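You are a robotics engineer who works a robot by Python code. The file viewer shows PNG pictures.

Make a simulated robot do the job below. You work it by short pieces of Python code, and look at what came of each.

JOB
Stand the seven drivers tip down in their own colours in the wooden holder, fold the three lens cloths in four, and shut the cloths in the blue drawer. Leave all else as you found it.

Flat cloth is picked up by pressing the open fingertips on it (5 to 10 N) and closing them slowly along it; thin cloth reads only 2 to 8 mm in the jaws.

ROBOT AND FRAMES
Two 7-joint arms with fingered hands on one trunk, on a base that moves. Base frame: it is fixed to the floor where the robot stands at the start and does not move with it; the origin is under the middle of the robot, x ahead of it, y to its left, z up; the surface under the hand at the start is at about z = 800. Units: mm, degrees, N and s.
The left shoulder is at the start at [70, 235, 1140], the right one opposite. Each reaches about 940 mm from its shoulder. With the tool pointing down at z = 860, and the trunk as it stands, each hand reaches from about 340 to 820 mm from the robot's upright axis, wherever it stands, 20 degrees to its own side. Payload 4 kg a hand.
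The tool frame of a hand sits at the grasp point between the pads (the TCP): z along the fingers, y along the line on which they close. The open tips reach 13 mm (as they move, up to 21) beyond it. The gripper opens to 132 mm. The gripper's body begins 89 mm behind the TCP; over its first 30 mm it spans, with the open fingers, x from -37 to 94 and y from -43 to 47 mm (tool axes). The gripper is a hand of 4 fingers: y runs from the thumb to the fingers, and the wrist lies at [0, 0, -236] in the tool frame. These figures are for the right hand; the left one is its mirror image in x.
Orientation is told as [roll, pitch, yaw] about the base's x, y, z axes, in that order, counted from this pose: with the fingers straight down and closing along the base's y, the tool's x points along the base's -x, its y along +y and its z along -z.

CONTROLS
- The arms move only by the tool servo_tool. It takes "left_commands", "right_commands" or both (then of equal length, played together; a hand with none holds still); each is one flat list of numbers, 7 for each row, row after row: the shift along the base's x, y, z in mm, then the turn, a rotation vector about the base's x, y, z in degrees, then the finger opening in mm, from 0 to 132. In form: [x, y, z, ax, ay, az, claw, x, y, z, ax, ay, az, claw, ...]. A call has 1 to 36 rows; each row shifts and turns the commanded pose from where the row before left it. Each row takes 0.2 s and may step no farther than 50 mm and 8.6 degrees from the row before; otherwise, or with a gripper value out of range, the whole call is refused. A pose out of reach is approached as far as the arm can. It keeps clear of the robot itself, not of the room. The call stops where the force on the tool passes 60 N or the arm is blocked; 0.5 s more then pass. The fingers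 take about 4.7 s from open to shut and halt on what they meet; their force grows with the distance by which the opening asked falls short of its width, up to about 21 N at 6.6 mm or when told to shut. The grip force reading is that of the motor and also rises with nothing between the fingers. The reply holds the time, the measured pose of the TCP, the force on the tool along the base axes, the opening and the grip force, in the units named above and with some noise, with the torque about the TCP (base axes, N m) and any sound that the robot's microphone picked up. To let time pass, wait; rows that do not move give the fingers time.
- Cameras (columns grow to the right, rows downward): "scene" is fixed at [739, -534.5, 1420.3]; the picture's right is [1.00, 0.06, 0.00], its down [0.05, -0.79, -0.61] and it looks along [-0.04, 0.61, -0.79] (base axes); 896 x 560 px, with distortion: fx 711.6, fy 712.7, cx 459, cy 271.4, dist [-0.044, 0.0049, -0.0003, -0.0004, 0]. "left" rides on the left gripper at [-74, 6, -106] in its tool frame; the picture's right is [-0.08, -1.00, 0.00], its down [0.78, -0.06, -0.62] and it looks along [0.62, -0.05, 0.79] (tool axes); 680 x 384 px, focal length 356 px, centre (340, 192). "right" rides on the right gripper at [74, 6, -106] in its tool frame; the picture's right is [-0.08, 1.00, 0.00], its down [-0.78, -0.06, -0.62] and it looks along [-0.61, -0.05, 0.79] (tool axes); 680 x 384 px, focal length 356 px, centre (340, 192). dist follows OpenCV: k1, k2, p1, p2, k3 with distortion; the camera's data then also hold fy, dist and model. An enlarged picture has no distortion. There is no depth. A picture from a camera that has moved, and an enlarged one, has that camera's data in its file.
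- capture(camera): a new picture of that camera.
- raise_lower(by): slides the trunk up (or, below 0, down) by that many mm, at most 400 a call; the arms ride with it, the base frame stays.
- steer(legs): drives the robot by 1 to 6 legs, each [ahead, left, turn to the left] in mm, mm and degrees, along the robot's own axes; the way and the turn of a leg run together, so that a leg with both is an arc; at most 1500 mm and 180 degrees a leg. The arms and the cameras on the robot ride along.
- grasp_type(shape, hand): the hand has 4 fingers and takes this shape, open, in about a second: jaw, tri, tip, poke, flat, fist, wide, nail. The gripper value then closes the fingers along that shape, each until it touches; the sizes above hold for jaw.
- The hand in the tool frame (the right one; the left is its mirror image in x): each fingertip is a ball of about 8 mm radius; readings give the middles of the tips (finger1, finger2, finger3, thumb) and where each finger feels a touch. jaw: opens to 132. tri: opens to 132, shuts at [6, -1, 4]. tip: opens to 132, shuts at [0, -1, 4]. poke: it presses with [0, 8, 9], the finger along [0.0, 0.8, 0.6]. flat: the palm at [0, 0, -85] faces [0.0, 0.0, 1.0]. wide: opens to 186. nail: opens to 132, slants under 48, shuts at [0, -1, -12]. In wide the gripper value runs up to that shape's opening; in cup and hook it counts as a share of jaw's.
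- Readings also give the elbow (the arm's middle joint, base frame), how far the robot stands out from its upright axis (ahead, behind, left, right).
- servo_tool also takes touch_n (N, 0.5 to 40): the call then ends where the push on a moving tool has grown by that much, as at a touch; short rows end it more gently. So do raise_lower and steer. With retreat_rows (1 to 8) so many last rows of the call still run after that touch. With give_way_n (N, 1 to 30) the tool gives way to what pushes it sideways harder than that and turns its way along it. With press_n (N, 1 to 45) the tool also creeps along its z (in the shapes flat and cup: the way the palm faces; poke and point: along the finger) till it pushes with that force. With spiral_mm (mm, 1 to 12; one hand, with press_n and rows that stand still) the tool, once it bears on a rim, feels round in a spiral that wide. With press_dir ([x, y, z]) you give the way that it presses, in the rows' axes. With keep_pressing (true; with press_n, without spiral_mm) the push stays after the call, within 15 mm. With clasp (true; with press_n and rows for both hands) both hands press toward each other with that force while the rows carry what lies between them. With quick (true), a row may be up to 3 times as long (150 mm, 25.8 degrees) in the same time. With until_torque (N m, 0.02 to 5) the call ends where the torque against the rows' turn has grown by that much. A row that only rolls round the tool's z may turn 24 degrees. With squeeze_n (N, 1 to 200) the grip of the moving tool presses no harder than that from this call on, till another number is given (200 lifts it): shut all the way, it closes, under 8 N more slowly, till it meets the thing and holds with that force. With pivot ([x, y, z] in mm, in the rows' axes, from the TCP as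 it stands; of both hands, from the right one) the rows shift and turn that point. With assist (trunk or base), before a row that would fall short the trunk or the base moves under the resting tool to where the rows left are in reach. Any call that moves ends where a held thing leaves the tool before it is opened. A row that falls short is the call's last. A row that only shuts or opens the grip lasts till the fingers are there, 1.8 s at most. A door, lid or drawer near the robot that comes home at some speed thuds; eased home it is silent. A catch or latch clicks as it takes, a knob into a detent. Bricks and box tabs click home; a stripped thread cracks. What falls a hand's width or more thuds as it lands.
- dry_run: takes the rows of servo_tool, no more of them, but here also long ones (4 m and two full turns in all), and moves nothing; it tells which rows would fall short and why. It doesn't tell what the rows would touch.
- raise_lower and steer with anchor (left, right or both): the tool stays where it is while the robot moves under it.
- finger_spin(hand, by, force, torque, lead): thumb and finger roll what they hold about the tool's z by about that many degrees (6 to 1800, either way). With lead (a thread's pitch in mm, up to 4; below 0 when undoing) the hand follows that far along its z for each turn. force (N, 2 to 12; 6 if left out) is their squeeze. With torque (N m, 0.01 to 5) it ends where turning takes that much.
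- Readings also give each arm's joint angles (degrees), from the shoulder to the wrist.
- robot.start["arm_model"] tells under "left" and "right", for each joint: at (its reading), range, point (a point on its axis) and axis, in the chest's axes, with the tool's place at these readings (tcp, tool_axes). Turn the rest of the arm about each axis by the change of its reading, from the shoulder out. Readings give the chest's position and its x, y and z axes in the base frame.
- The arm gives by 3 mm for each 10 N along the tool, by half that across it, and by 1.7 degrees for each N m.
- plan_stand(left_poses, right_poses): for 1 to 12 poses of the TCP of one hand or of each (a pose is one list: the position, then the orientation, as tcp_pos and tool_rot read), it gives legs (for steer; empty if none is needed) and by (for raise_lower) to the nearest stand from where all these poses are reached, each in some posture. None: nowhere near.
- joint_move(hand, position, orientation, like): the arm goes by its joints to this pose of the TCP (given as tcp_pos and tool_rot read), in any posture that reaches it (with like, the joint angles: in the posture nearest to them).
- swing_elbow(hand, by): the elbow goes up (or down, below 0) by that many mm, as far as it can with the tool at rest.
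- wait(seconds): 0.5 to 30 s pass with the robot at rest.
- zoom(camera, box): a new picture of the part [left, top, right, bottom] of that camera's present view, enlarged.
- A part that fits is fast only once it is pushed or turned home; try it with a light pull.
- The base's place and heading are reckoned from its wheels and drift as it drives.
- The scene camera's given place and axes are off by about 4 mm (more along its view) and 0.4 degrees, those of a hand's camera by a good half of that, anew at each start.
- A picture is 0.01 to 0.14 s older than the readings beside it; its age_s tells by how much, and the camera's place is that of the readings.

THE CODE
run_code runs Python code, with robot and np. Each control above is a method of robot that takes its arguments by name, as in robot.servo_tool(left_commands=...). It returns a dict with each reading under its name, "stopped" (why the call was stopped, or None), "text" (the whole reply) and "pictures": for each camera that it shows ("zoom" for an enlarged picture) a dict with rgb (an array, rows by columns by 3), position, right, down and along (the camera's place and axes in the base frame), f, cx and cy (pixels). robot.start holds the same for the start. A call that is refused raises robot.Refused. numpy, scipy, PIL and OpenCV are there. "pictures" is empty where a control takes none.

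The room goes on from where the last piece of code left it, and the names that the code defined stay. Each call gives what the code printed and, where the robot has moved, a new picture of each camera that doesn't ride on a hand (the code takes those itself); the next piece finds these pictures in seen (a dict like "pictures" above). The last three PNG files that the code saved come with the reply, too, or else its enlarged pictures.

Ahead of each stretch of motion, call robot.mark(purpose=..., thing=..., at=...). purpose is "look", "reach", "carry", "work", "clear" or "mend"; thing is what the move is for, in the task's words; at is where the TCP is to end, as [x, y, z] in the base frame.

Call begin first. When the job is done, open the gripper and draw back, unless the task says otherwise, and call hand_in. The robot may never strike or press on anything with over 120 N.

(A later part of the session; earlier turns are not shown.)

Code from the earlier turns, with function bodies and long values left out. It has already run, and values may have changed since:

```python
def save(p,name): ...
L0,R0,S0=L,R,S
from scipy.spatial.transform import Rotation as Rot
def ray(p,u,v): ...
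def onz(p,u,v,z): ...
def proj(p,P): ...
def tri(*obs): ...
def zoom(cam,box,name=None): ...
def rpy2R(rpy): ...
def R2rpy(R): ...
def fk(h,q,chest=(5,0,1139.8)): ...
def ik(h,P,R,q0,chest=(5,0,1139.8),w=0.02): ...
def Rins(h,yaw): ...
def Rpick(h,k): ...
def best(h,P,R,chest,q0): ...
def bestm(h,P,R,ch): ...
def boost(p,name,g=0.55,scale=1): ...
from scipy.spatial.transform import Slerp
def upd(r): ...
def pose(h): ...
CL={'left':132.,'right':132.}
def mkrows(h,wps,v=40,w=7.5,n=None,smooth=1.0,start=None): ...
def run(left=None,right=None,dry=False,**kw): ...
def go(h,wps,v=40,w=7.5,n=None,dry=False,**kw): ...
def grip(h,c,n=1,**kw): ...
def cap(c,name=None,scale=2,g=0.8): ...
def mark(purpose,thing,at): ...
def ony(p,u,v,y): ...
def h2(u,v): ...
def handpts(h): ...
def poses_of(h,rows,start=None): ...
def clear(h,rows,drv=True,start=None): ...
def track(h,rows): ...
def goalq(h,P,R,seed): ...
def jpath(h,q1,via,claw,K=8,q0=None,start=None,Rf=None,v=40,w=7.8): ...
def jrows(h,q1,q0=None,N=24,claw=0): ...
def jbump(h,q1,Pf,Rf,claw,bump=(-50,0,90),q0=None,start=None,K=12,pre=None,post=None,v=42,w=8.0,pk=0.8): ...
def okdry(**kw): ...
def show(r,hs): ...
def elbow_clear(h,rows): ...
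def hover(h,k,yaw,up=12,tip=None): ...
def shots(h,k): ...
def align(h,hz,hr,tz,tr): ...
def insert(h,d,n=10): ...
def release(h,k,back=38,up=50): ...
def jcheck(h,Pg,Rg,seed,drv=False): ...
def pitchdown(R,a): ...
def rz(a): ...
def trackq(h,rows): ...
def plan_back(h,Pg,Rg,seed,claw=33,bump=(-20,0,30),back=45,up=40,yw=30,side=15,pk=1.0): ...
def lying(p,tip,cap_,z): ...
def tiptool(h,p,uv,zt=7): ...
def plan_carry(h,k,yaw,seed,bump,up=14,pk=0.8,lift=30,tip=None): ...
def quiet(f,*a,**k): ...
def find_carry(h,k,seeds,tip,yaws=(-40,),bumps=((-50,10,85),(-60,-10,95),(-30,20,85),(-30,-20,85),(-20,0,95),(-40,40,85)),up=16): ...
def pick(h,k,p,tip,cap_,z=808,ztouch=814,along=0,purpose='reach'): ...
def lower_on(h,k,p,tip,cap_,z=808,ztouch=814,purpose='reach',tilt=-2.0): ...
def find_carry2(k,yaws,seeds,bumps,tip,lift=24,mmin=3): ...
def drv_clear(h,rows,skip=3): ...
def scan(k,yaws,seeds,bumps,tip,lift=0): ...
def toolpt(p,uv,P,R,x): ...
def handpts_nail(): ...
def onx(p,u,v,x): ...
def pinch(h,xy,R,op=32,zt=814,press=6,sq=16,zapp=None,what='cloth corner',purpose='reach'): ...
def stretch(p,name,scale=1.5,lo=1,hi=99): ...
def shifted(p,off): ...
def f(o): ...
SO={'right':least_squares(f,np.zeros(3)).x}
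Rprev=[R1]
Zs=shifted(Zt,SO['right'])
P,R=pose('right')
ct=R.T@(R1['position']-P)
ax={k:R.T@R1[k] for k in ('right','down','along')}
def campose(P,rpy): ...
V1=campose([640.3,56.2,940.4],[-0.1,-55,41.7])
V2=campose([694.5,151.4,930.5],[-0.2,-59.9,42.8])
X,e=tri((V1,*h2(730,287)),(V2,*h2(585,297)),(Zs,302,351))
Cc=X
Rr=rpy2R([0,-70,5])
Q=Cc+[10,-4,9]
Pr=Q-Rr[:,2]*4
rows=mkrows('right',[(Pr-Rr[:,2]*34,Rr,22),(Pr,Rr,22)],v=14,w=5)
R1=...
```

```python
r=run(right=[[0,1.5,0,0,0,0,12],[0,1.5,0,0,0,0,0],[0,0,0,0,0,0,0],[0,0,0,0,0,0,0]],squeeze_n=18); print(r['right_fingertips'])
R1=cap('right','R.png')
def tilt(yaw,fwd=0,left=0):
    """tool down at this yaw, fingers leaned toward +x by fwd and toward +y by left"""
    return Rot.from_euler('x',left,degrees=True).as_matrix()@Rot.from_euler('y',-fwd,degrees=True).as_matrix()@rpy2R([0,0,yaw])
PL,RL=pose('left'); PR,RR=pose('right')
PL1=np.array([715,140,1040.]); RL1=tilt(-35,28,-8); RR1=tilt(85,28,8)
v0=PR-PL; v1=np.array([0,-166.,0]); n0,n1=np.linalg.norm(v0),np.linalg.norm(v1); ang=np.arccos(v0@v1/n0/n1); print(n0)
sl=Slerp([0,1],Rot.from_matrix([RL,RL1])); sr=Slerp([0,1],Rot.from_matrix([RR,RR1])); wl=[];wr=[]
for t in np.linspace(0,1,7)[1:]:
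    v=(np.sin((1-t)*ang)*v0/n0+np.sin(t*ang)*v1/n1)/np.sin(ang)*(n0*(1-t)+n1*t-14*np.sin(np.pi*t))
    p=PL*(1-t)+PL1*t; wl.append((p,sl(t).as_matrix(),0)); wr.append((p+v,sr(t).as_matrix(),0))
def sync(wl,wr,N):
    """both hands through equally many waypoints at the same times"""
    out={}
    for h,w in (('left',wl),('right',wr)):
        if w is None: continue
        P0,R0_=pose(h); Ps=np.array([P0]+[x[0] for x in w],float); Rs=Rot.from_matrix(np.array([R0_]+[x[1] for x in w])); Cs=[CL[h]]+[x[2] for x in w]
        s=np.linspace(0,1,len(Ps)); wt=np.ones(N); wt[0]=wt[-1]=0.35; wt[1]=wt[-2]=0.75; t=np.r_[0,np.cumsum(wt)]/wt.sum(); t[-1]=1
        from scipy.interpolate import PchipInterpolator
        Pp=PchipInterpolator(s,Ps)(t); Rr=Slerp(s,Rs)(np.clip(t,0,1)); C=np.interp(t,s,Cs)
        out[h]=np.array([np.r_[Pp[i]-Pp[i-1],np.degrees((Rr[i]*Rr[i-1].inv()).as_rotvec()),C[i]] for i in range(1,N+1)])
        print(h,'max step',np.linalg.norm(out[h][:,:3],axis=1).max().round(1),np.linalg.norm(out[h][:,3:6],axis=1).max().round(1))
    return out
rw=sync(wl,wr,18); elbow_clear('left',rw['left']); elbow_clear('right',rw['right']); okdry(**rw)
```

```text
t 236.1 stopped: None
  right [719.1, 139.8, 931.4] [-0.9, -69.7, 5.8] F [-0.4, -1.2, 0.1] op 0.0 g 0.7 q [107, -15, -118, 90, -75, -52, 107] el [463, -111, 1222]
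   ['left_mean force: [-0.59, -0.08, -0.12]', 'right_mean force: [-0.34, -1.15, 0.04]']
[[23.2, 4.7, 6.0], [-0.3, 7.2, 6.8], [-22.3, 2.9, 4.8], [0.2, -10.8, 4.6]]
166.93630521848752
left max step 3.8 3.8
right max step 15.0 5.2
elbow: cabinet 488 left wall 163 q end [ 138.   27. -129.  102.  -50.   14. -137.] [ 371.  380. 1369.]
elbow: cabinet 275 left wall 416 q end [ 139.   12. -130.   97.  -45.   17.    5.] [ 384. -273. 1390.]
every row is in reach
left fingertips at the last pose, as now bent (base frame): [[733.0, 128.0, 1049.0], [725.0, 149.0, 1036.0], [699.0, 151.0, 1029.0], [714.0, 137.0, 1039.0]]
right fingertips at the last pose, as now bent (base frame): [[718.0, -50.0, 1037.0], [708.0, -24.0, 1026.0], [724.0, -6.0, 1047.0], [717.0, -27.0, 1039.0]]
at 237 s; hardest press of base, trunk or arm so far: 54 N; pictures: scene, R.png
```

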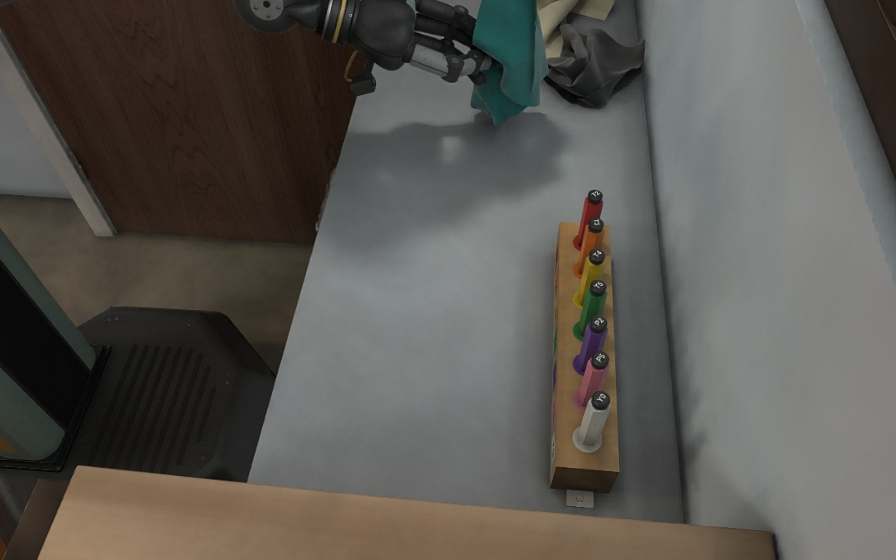

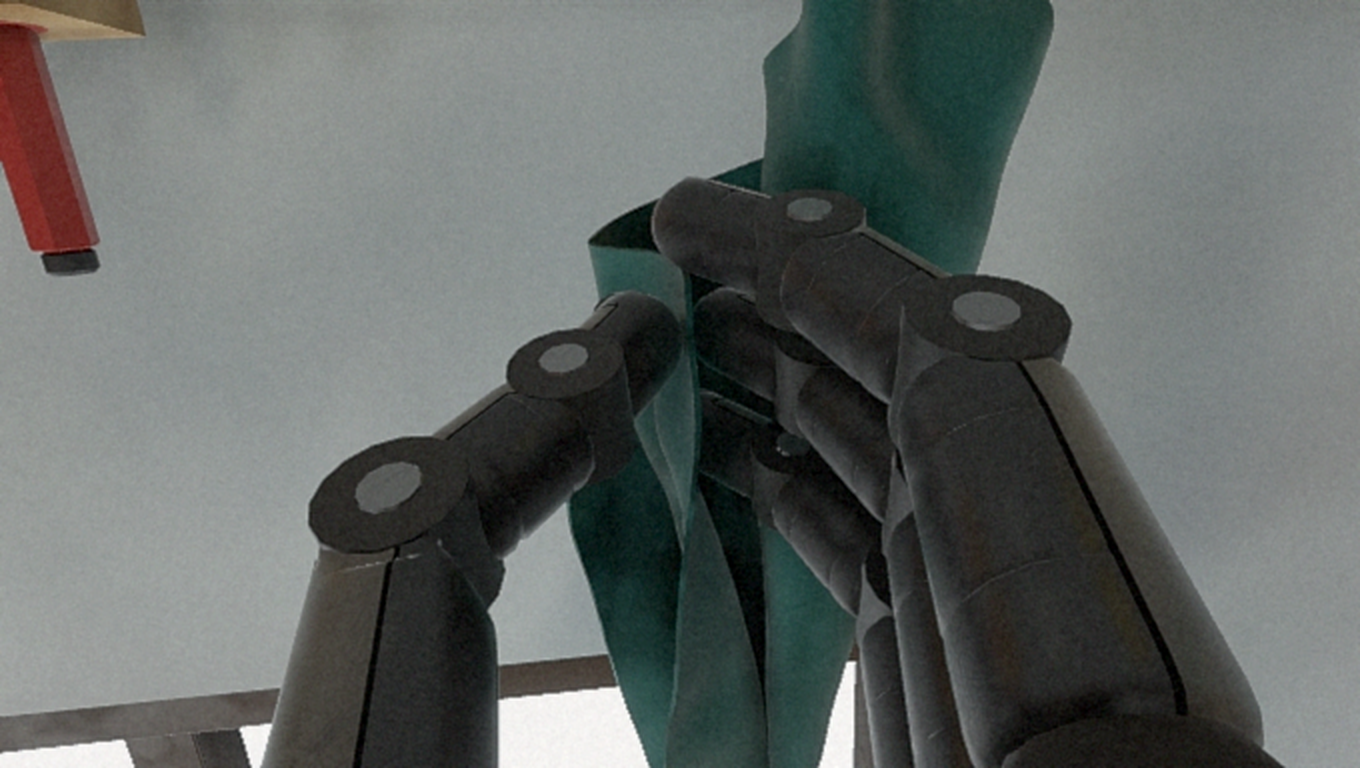

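```python
L1=cap('left','L.png'); R1=cap('right','R.png'); Zt=zoom('scene',[420,0,620,140]); boost(Zt,'z1.png',0.7)
r=robot.capture(camera='scene'); print(r['text'][:1500])
```

```text
taken
at 238 s; hardest press of base, trunk or arm so far: 54 N; pictures: L.png, R.png, z1.png
```

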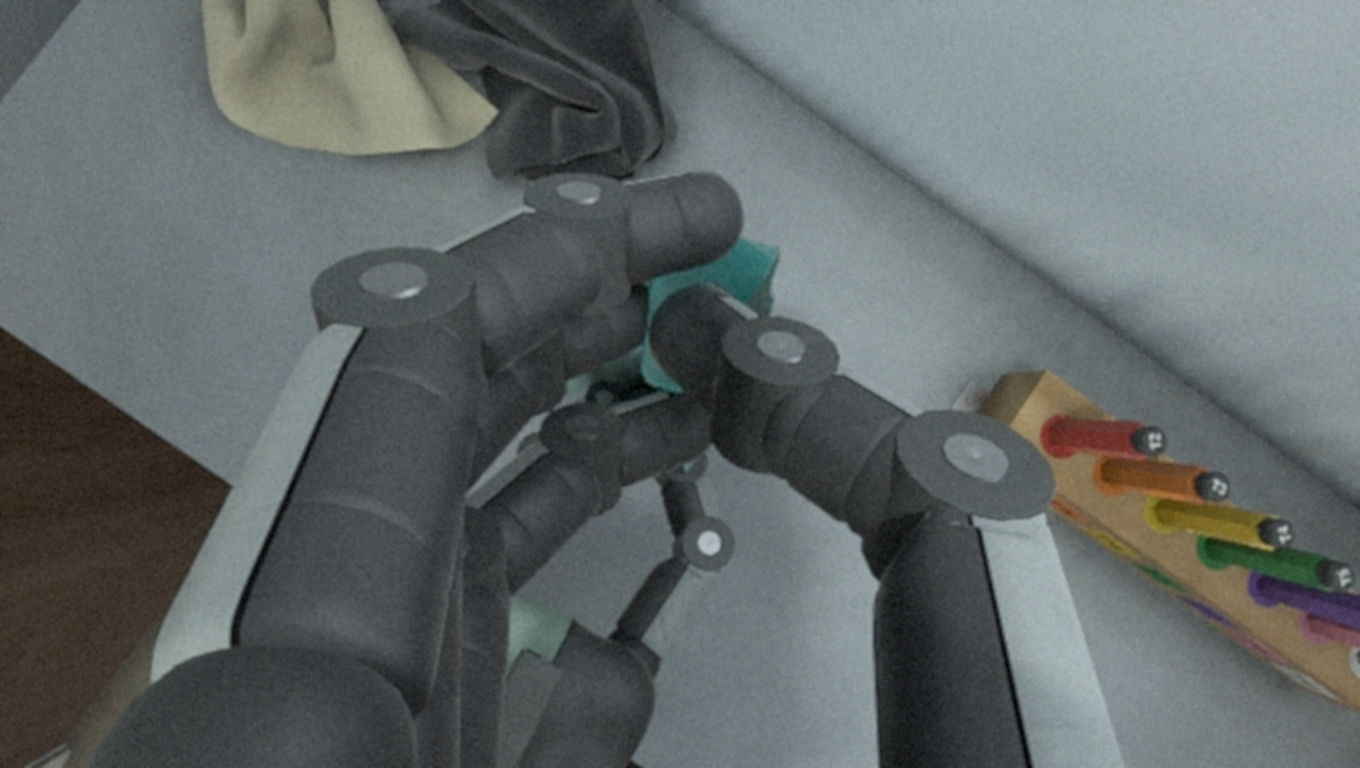

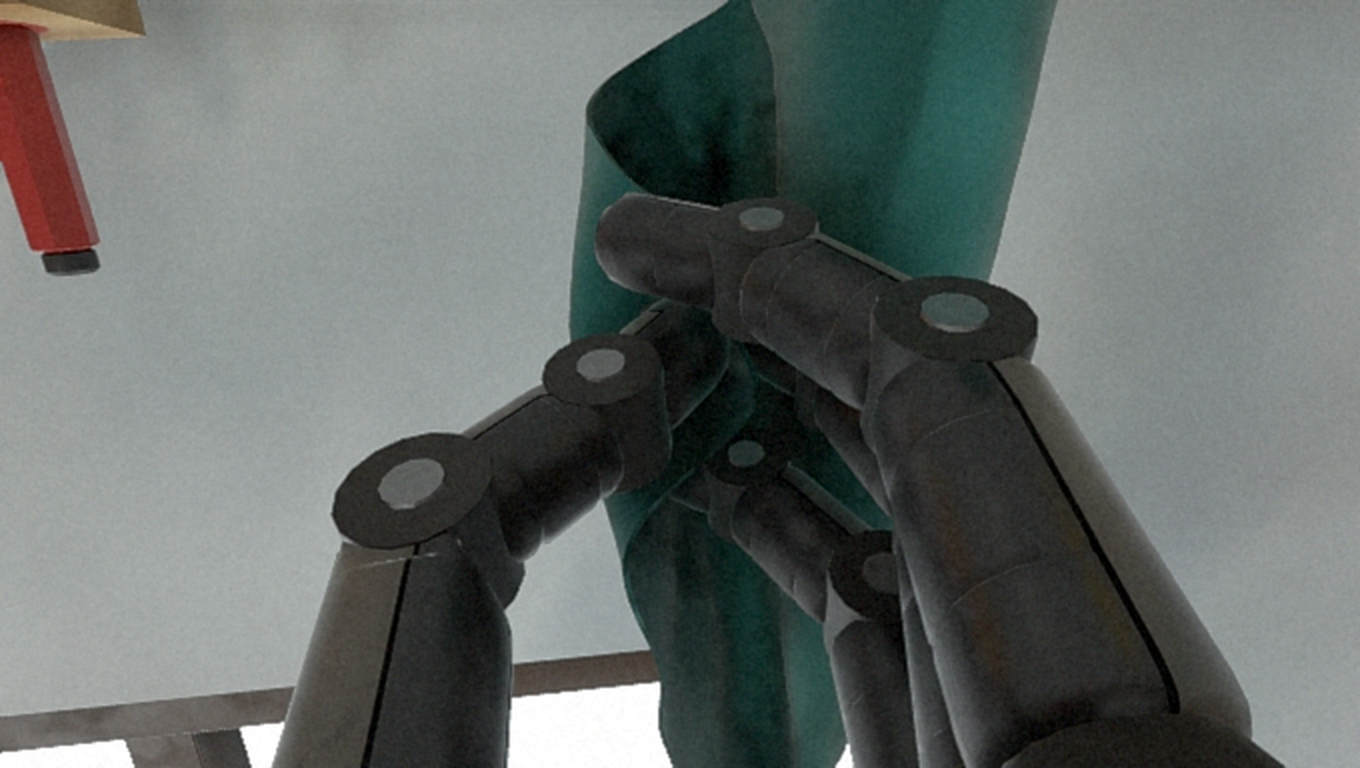

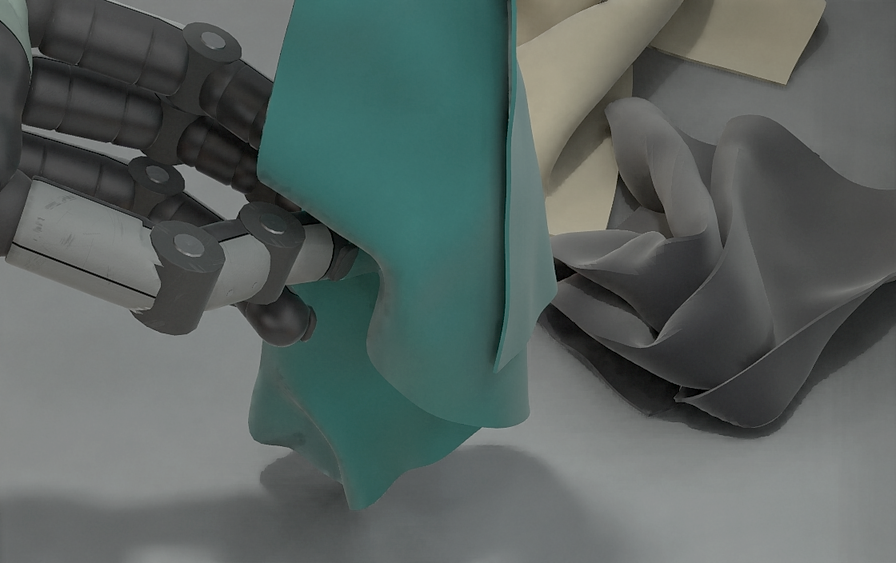

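```python
mark('work','teal cloth: stretch one edge between the hands',PL1+[0,-166,0])
r=run(**rw); L1=cap('left','L.png'); R1=cap('right','R.png'); Zt=zoom('scene',[360,0,660,220]); boost(Zt,'z1.png',0.7)
```

```text
t 243.0 stopped: None
  left [714.9, 139.2, 1040.7] [10.1, -27.3, -35.4] F [-0.4, 0.1, -0.1] op 0.0 g 16.0 q [138, 28, -127, 103, -53, 13, -138] el [372, 384, 1365]
  right [714.6, -26.5, 1039.4] [-27.2, -10.9, 85.2] F [-0.4, -0.5, 0.0] op 0.0 g 18.1 q [138, 14, -127, 98, -48, 15, 4] el [389, -287, 1383]
at 244 s; hardest press of base, trunk or arm so far: 54 N; pictures: scene, L.png, R.png, z1.png
```

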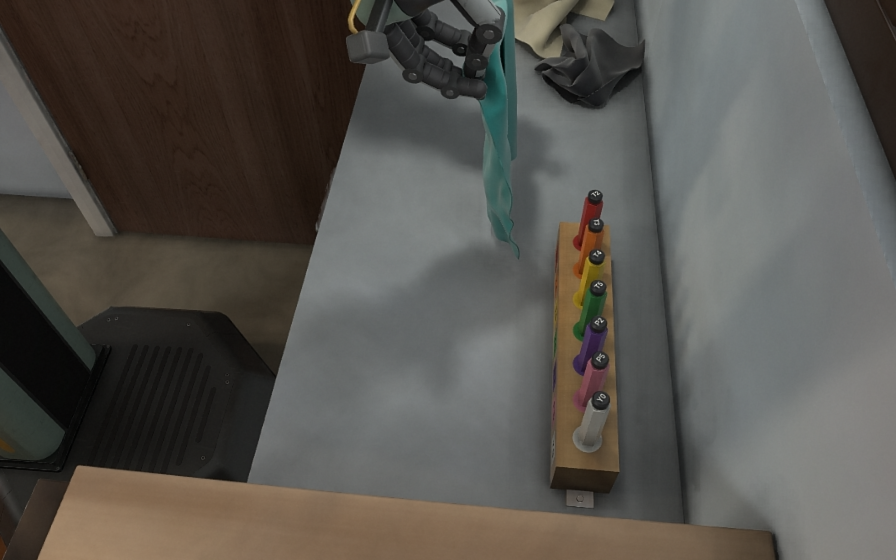

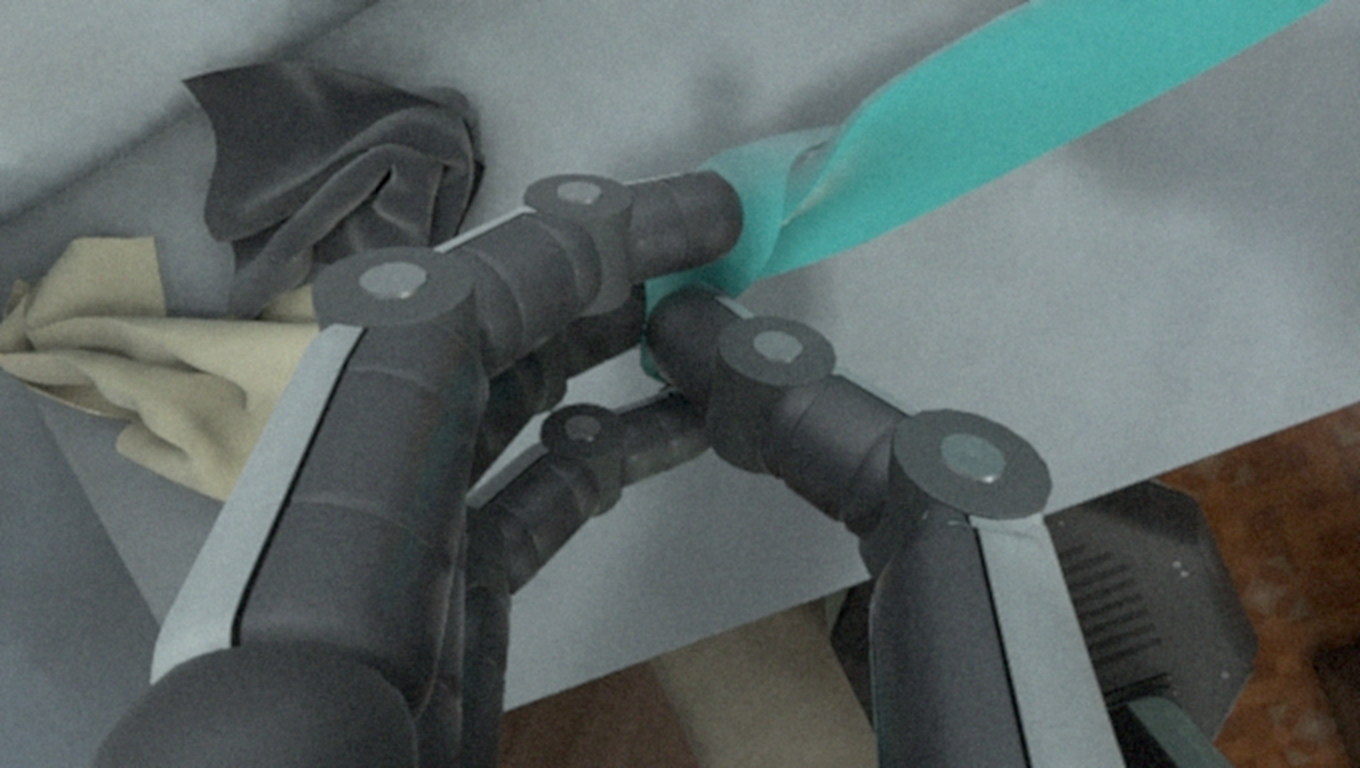

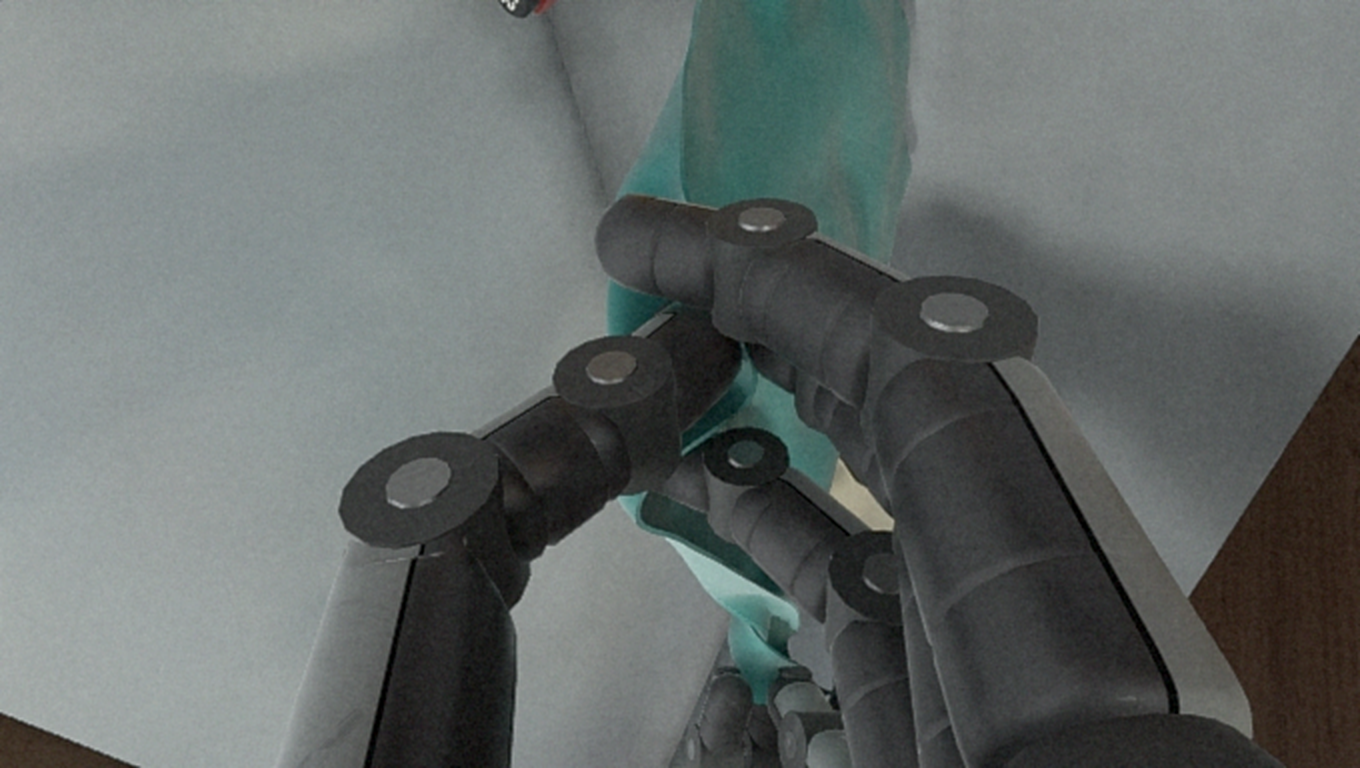

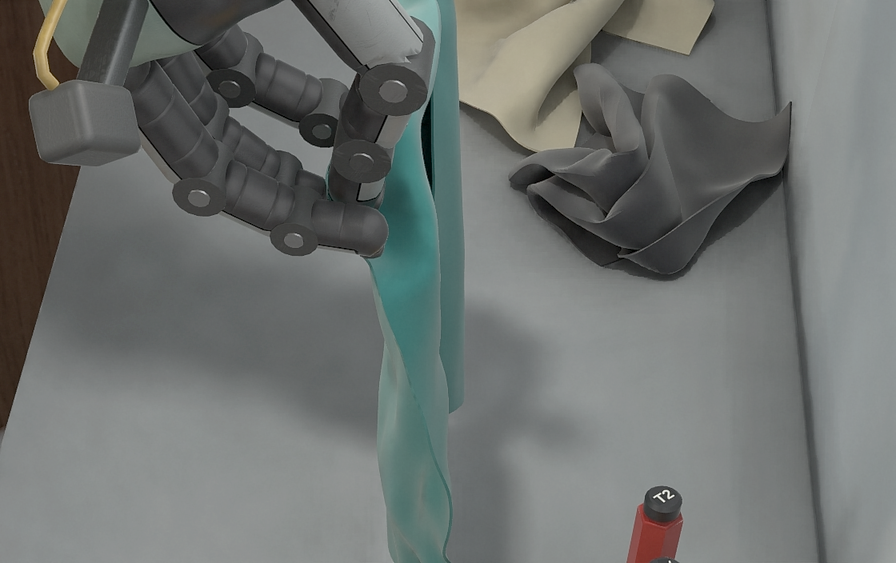

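```python
print(ony(S0,517,258,-35),ony(S0,517,258,-20))
r=run(left=[[0,2,0,0,0,0,0]]*6,right=[[0,-2,0,0,0,0,0]]*6,touch_n=2)
L1=cap('left','L.png'); R1=cap('right','R.png'); Zt=zoom('scene',[340,0,680,280]); boost(Zt,'z1.png',0.7)
```

```text
[772.25 -35.   802.04] [773.24 -20.   783.47]
t 245.7 stopped: stopped in row 6 (right hand): the force on the tool changed by as much as was asked; the commanded pose now lies on the row's line, as far along as the tool got
  left [714.9, 150.7, 1040.8] [10.1, -27.3, -35.4] F [-0.4, -1.9, 0.5] op 0.0 g 15.9 q [138, 30, -127, 103, -53, 13, -139] el [368, 393, 1363]
  right [714.6, -38.1, 1040.2] [-27.2, -10.8, 85.3] F [-0.4, 1.4, -0.3] op 0.0 g 18.4 q [138, 15, -127, 99, -48, 15, 3] el [387, -296, 1383]
at 247 s; hardest press of base, trunk or arm so far: 54 N; pictures: scene, L.png, R.png, z1.png
```

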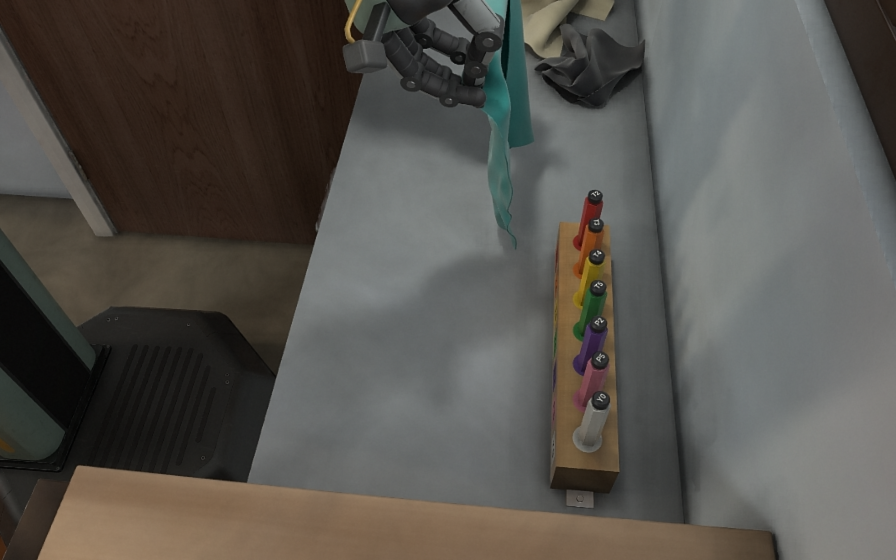

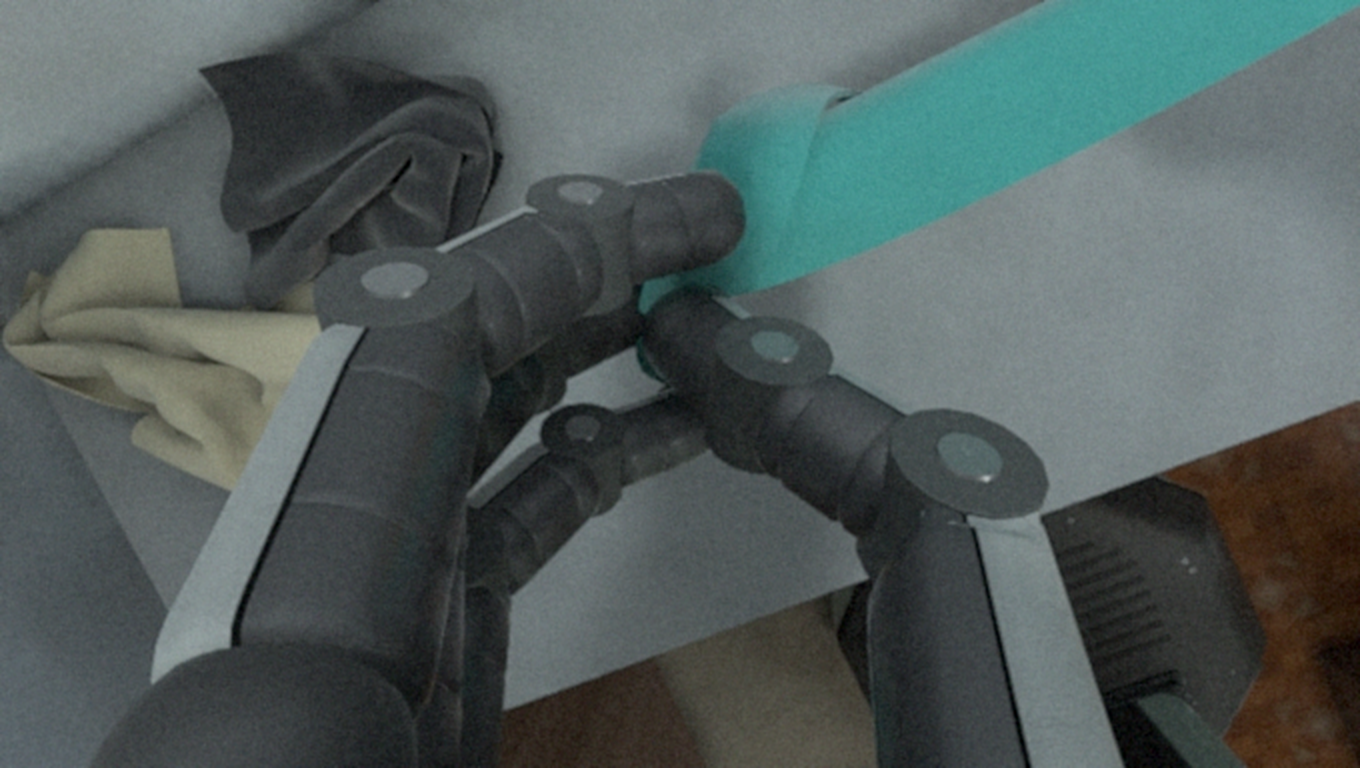

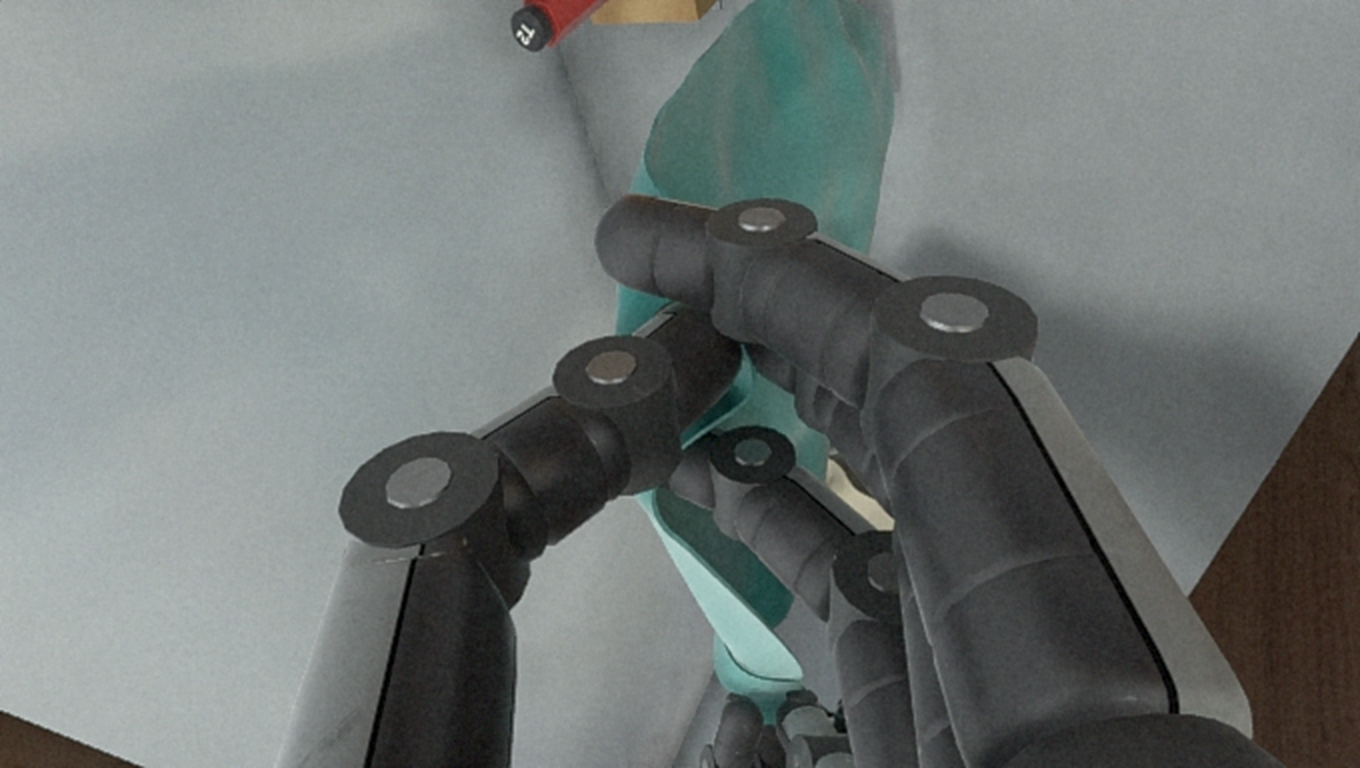

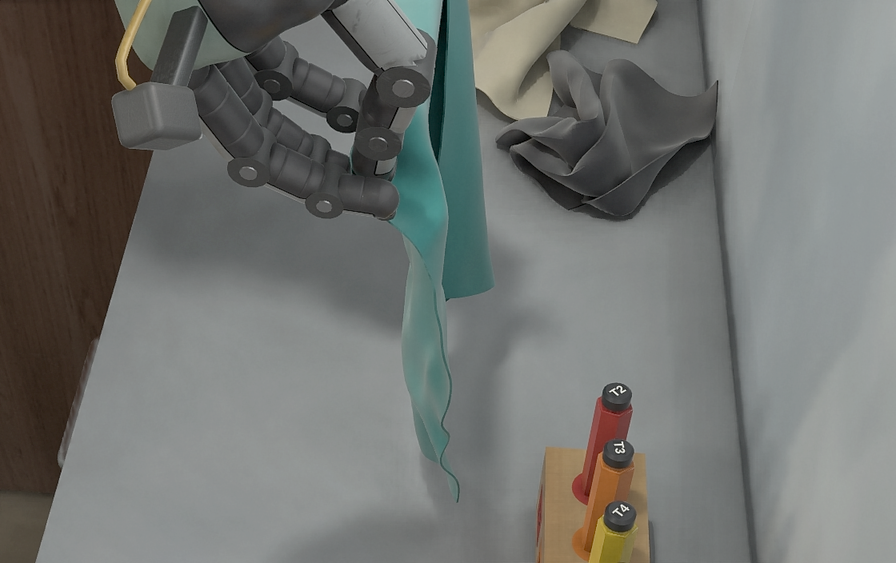

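```python
PL,RL=pose('left'); PR,RR=pose('right')
rw=sync([(PL+[10,-5,0],tilt(25,20,-8),0)],[(PR+[10,2,0],tilt(85,20,8),0)],10)
if okdry(**rw):
    mark('work','teal cloth: unroll the left side',PL); r=run(**rw)
    L1=cap('left','L.png'); Zt=zoom('scene',[340,0,680,280]); boost(Zt,'z1.png',0.7)
```

```text
left max step 1.4 7.4
right max step 1.2 1.0
every row is in reach
left fingertips at the last pose, as now bent (base frame): [[745.0, 156.0, 1044.0], [722.0, 157.0, 1030.0], [706.0, 134.0, 1034.0], [725.0, 144.0, 1040.0]]
right fingertips at the last pose, as now bent (base frame): [[728.0, -60.0, 1037.0], [716.0, -34.0, 1027.0], [734.0, -15.0, 1044.0], [724.0, -36.0, 1039.0]]
t 249.2 stopped: None
  left [724.8, 145.2, 1040.9] [-16.0, -14.6, 28.4] F [-0.4, -0.9, 0.0] op 0.0 g 15.9 q [130, 28, -118, 91, -65, 20, -88] el [400, 380, 1335]
  right [724.3, -36.2, 1039.6] [-19.7, -9.7, 85.4] F [-0.2, 0.6, 0.0] op 0.0 g 18.1 q [136, 12, -128, 89, -50, 27, -3] el [398, -278, 1375]
at 250 s; hardest press of base, trunk or arm so far: 54 N; pictures: scene, L.png, z1.png
```

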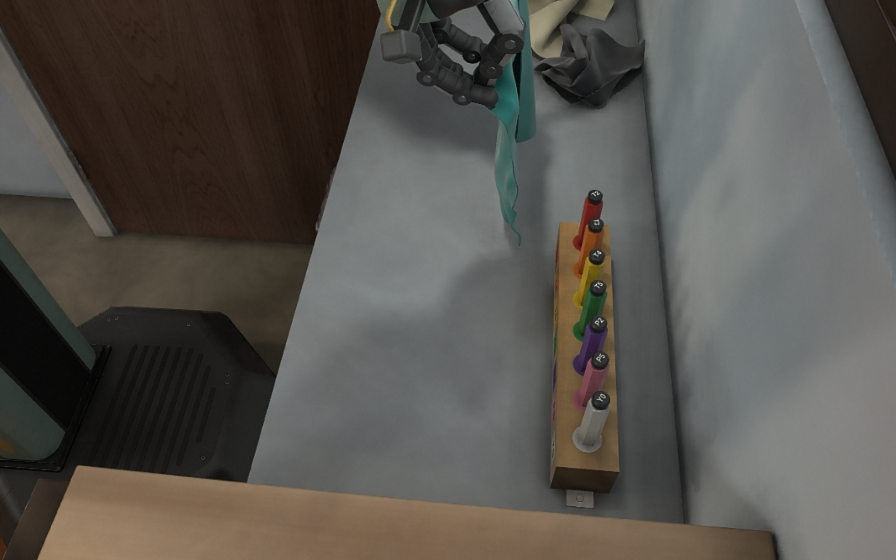

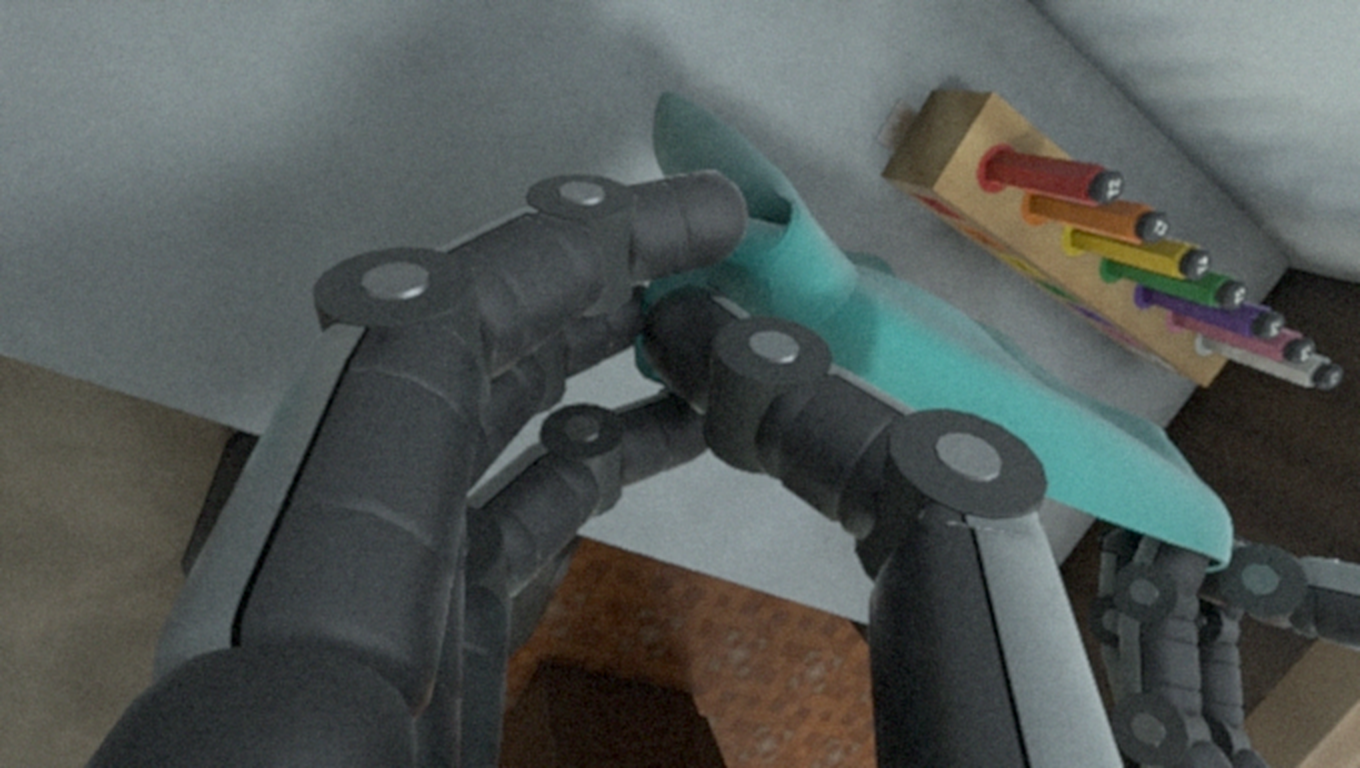

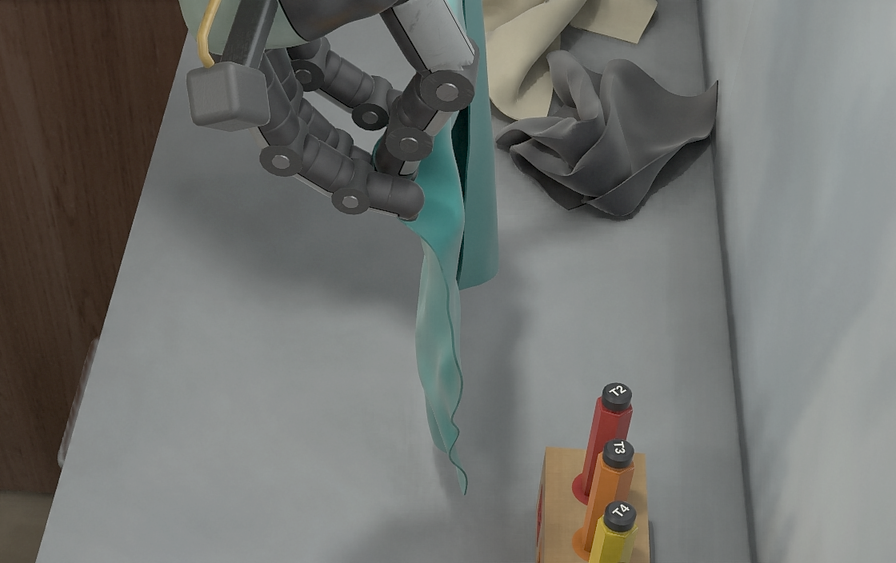

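```python
yl,yr=150,-33
pts=[(748,1036,20,25),(735,1005,16,20),(700,962,12,10),(660,918,8,0),(622,878,4,-10),(592,850,0,-15)]
rw=sync([([x,yl,z],tilt(yw,t,-6),0) for x,z,t,yw in pts],[([x,yr,z],tilt(88,t,6),0) for x,z,t,yw in pts],24)
if okdry(**rw) and elbow_clear('left',rw['left'])>20:
    mark('work','teal cloth: lay it out flat',[592,yr,850]); r=run(**rw)
    L1=cap('left','L.png'); Zt=zoom('scene',[320,60,600,300]); boost(Zt,'z1.png',0.7)
```

```text
left max step 16.3 2.9
right max step 16.3 1.1
every row is in reach
left fingertips at the last pose, as now bent (base frame): [[614.0, 143.0, 848.0], [596.0, 163.0, 841.0], [569.0, 155.0, 848.0], [592.0, 149.0, 849.0]]
right fingertips at the last pose, as now bent (base frame): [[597.0, -56.0, 847.0], [580.0, -32.0, 841.0], [601.0, -10.0, 851.0], [592.0, -33.0, 849.0]]
elbow: cabinet 514 left wall 151 q end [ 119.   29. -128.  107.  -56.   19. -120.] [ 429.  392. 1277.]
t 254.8 stopped: None
  left [591.4, 150.6, 849.9] [-5.8, -1.5, -14.9] F [0.2, -0.2, 0.1] op 0.0 g 15.7 q [118, 31, -125, 108, -58, 18, -120] el [429, 399, 1270]
  right [591.9, -32.9, 850.5] [0.6, -5.7, 87.8] F [-0.2, -0.2, 0.1] op 0.0 g 17.9 q [119, 14, -126, 102, -51, 22, 0] el [453, -289, 1291]
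at 255 s; hardest press of base, trunk or arm so far: 54 N; pictures: scene, L.png, z1.png
```

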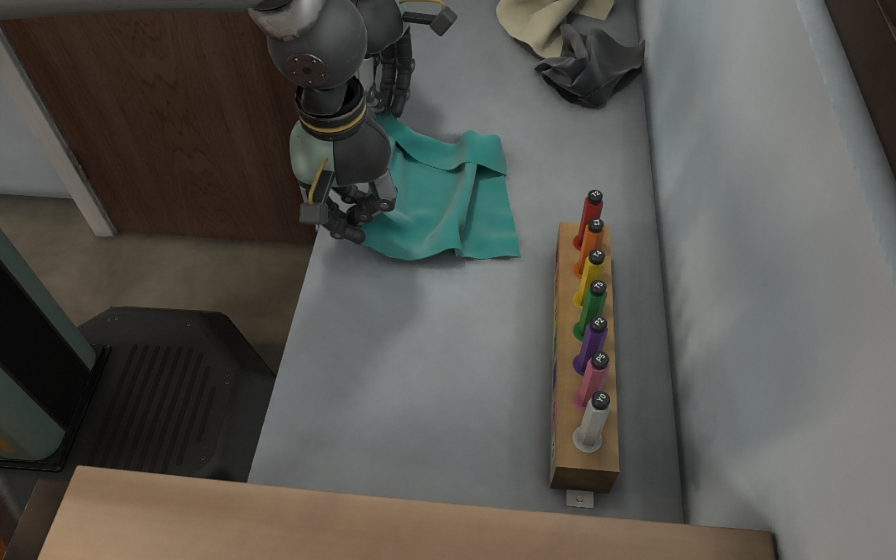

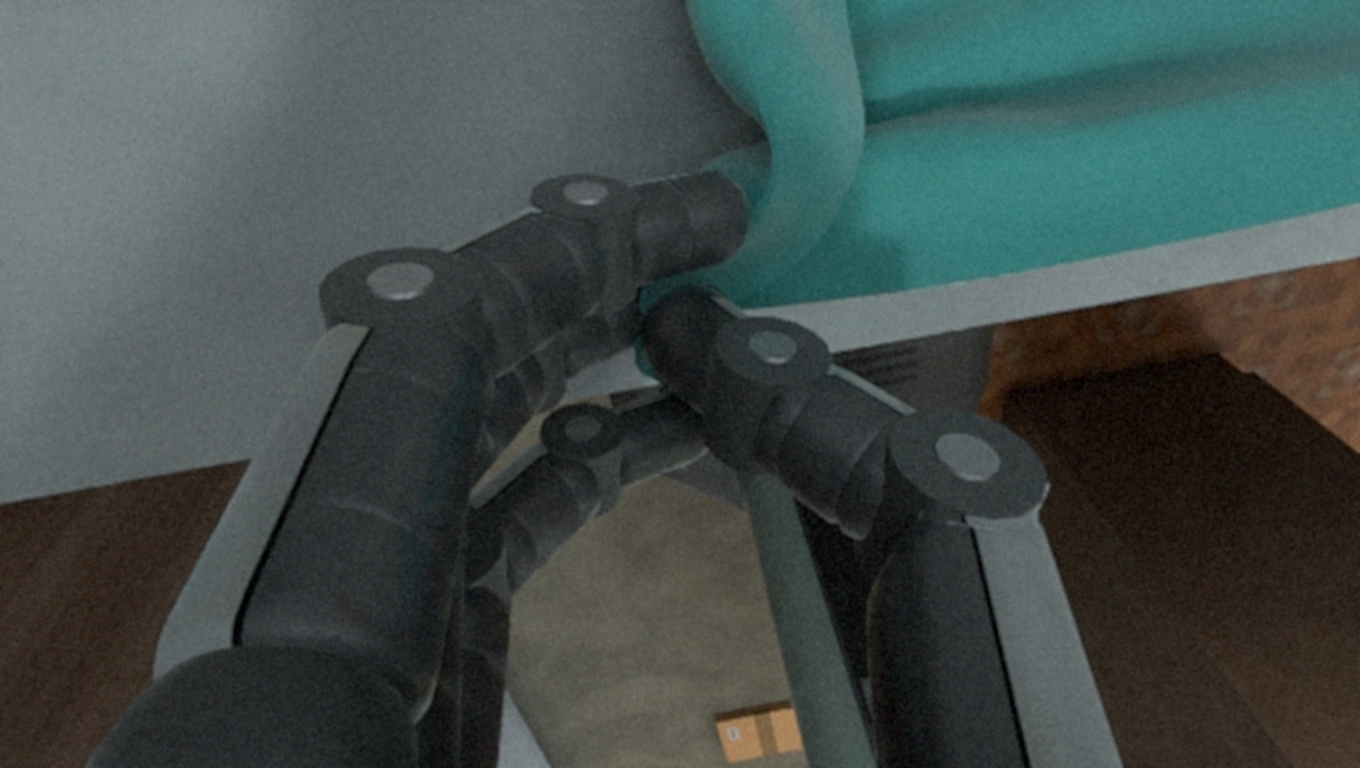

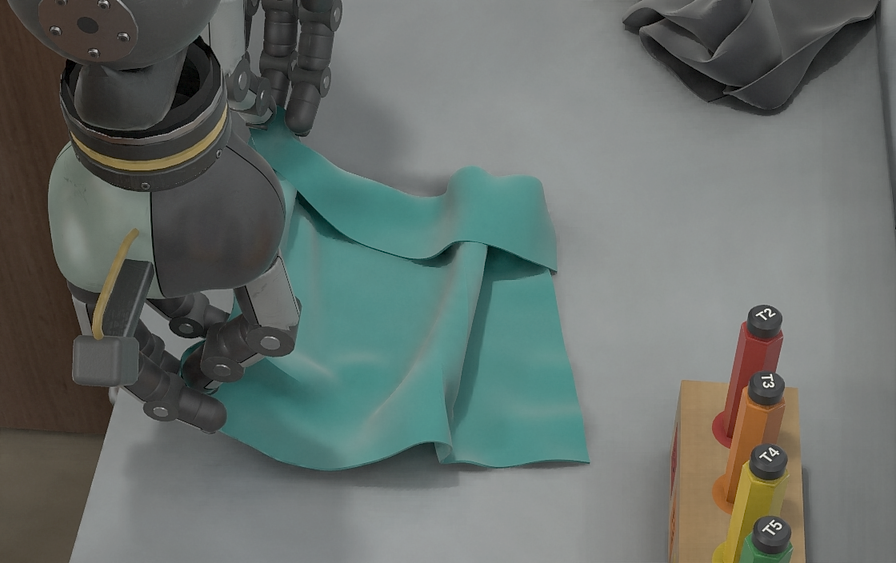

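```python
SO['left']=np.array([9.,6,0])
def sxy(p,uv,z=803,h='right'): return onz(shifted(p,SO[h]),*uv,z)
for n,uv,z in [('B',(556,272),806),('D',(590,463),803),('fold',(540,180),810),('flapmid',(485,243),820)]: print(n,sxy(Zt,uv,z))
rw=sync([([578,151,832],tilt(-15),0),([566,152,818],tilt(-15),0)],[([578,-33,834],tilt(88),0),([566,-33,821],tilt(88),0)],6)
mark('work','teal cloth: lay it out flat',[566,152,818]); r=run(**rw)
mark('clear','teal cloth corner',[566,160,860]); r=grip('left',24,1)
Zt=zoom('scene',[320,60,600,300]); boost(Zt,'z1.png',0.7); L1=cap('left','L.png')
```

```text
B [748.29  84.69 806.  ]
D [767.35 -39.11 803.  ]
fold [737.95 150.34 810.  ]
flapmid [710.93  89.22 820.  ]
left max step 10.1 2.9
right max step 9.8 2.7
t 256.3 stopped: None
  left [566.4, 151.8, 817.8] [0.0, 0.1, -15.0] F [0.3, -0.6, 0.2] op 0.0 g 16.0 q [115, 27, -126, 111, -60, 13, -115] el [443, 377, 1262]
  right [566.3, -33.1, 820.9] [0.1, -0.4, 88.4] F [-0.1, 0.3, 0.1] op 0.0 g 17.8 q [117, 10, -127, 104, -53, 18, 3] el [461, -264, 1282]
t 257.3 stopped: None
  left [566.4, 151.9, 818.0] [0.0, 0.1, -15.0] F [0.2, -0.2, 0.0] op 22.9 g 0.1 q [115, 27, -126, 111, -60, 13, -115] el [443, 377, 1262]
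   ['left_mean force: [0.21, -0.3, 0.19]', 'right_mean force: [-0.11, 0.13, 0.08]']
at 257 s; hardest press of base, trunk or arm so far: 54 N; pictures: scene, z1.png, L.png
```

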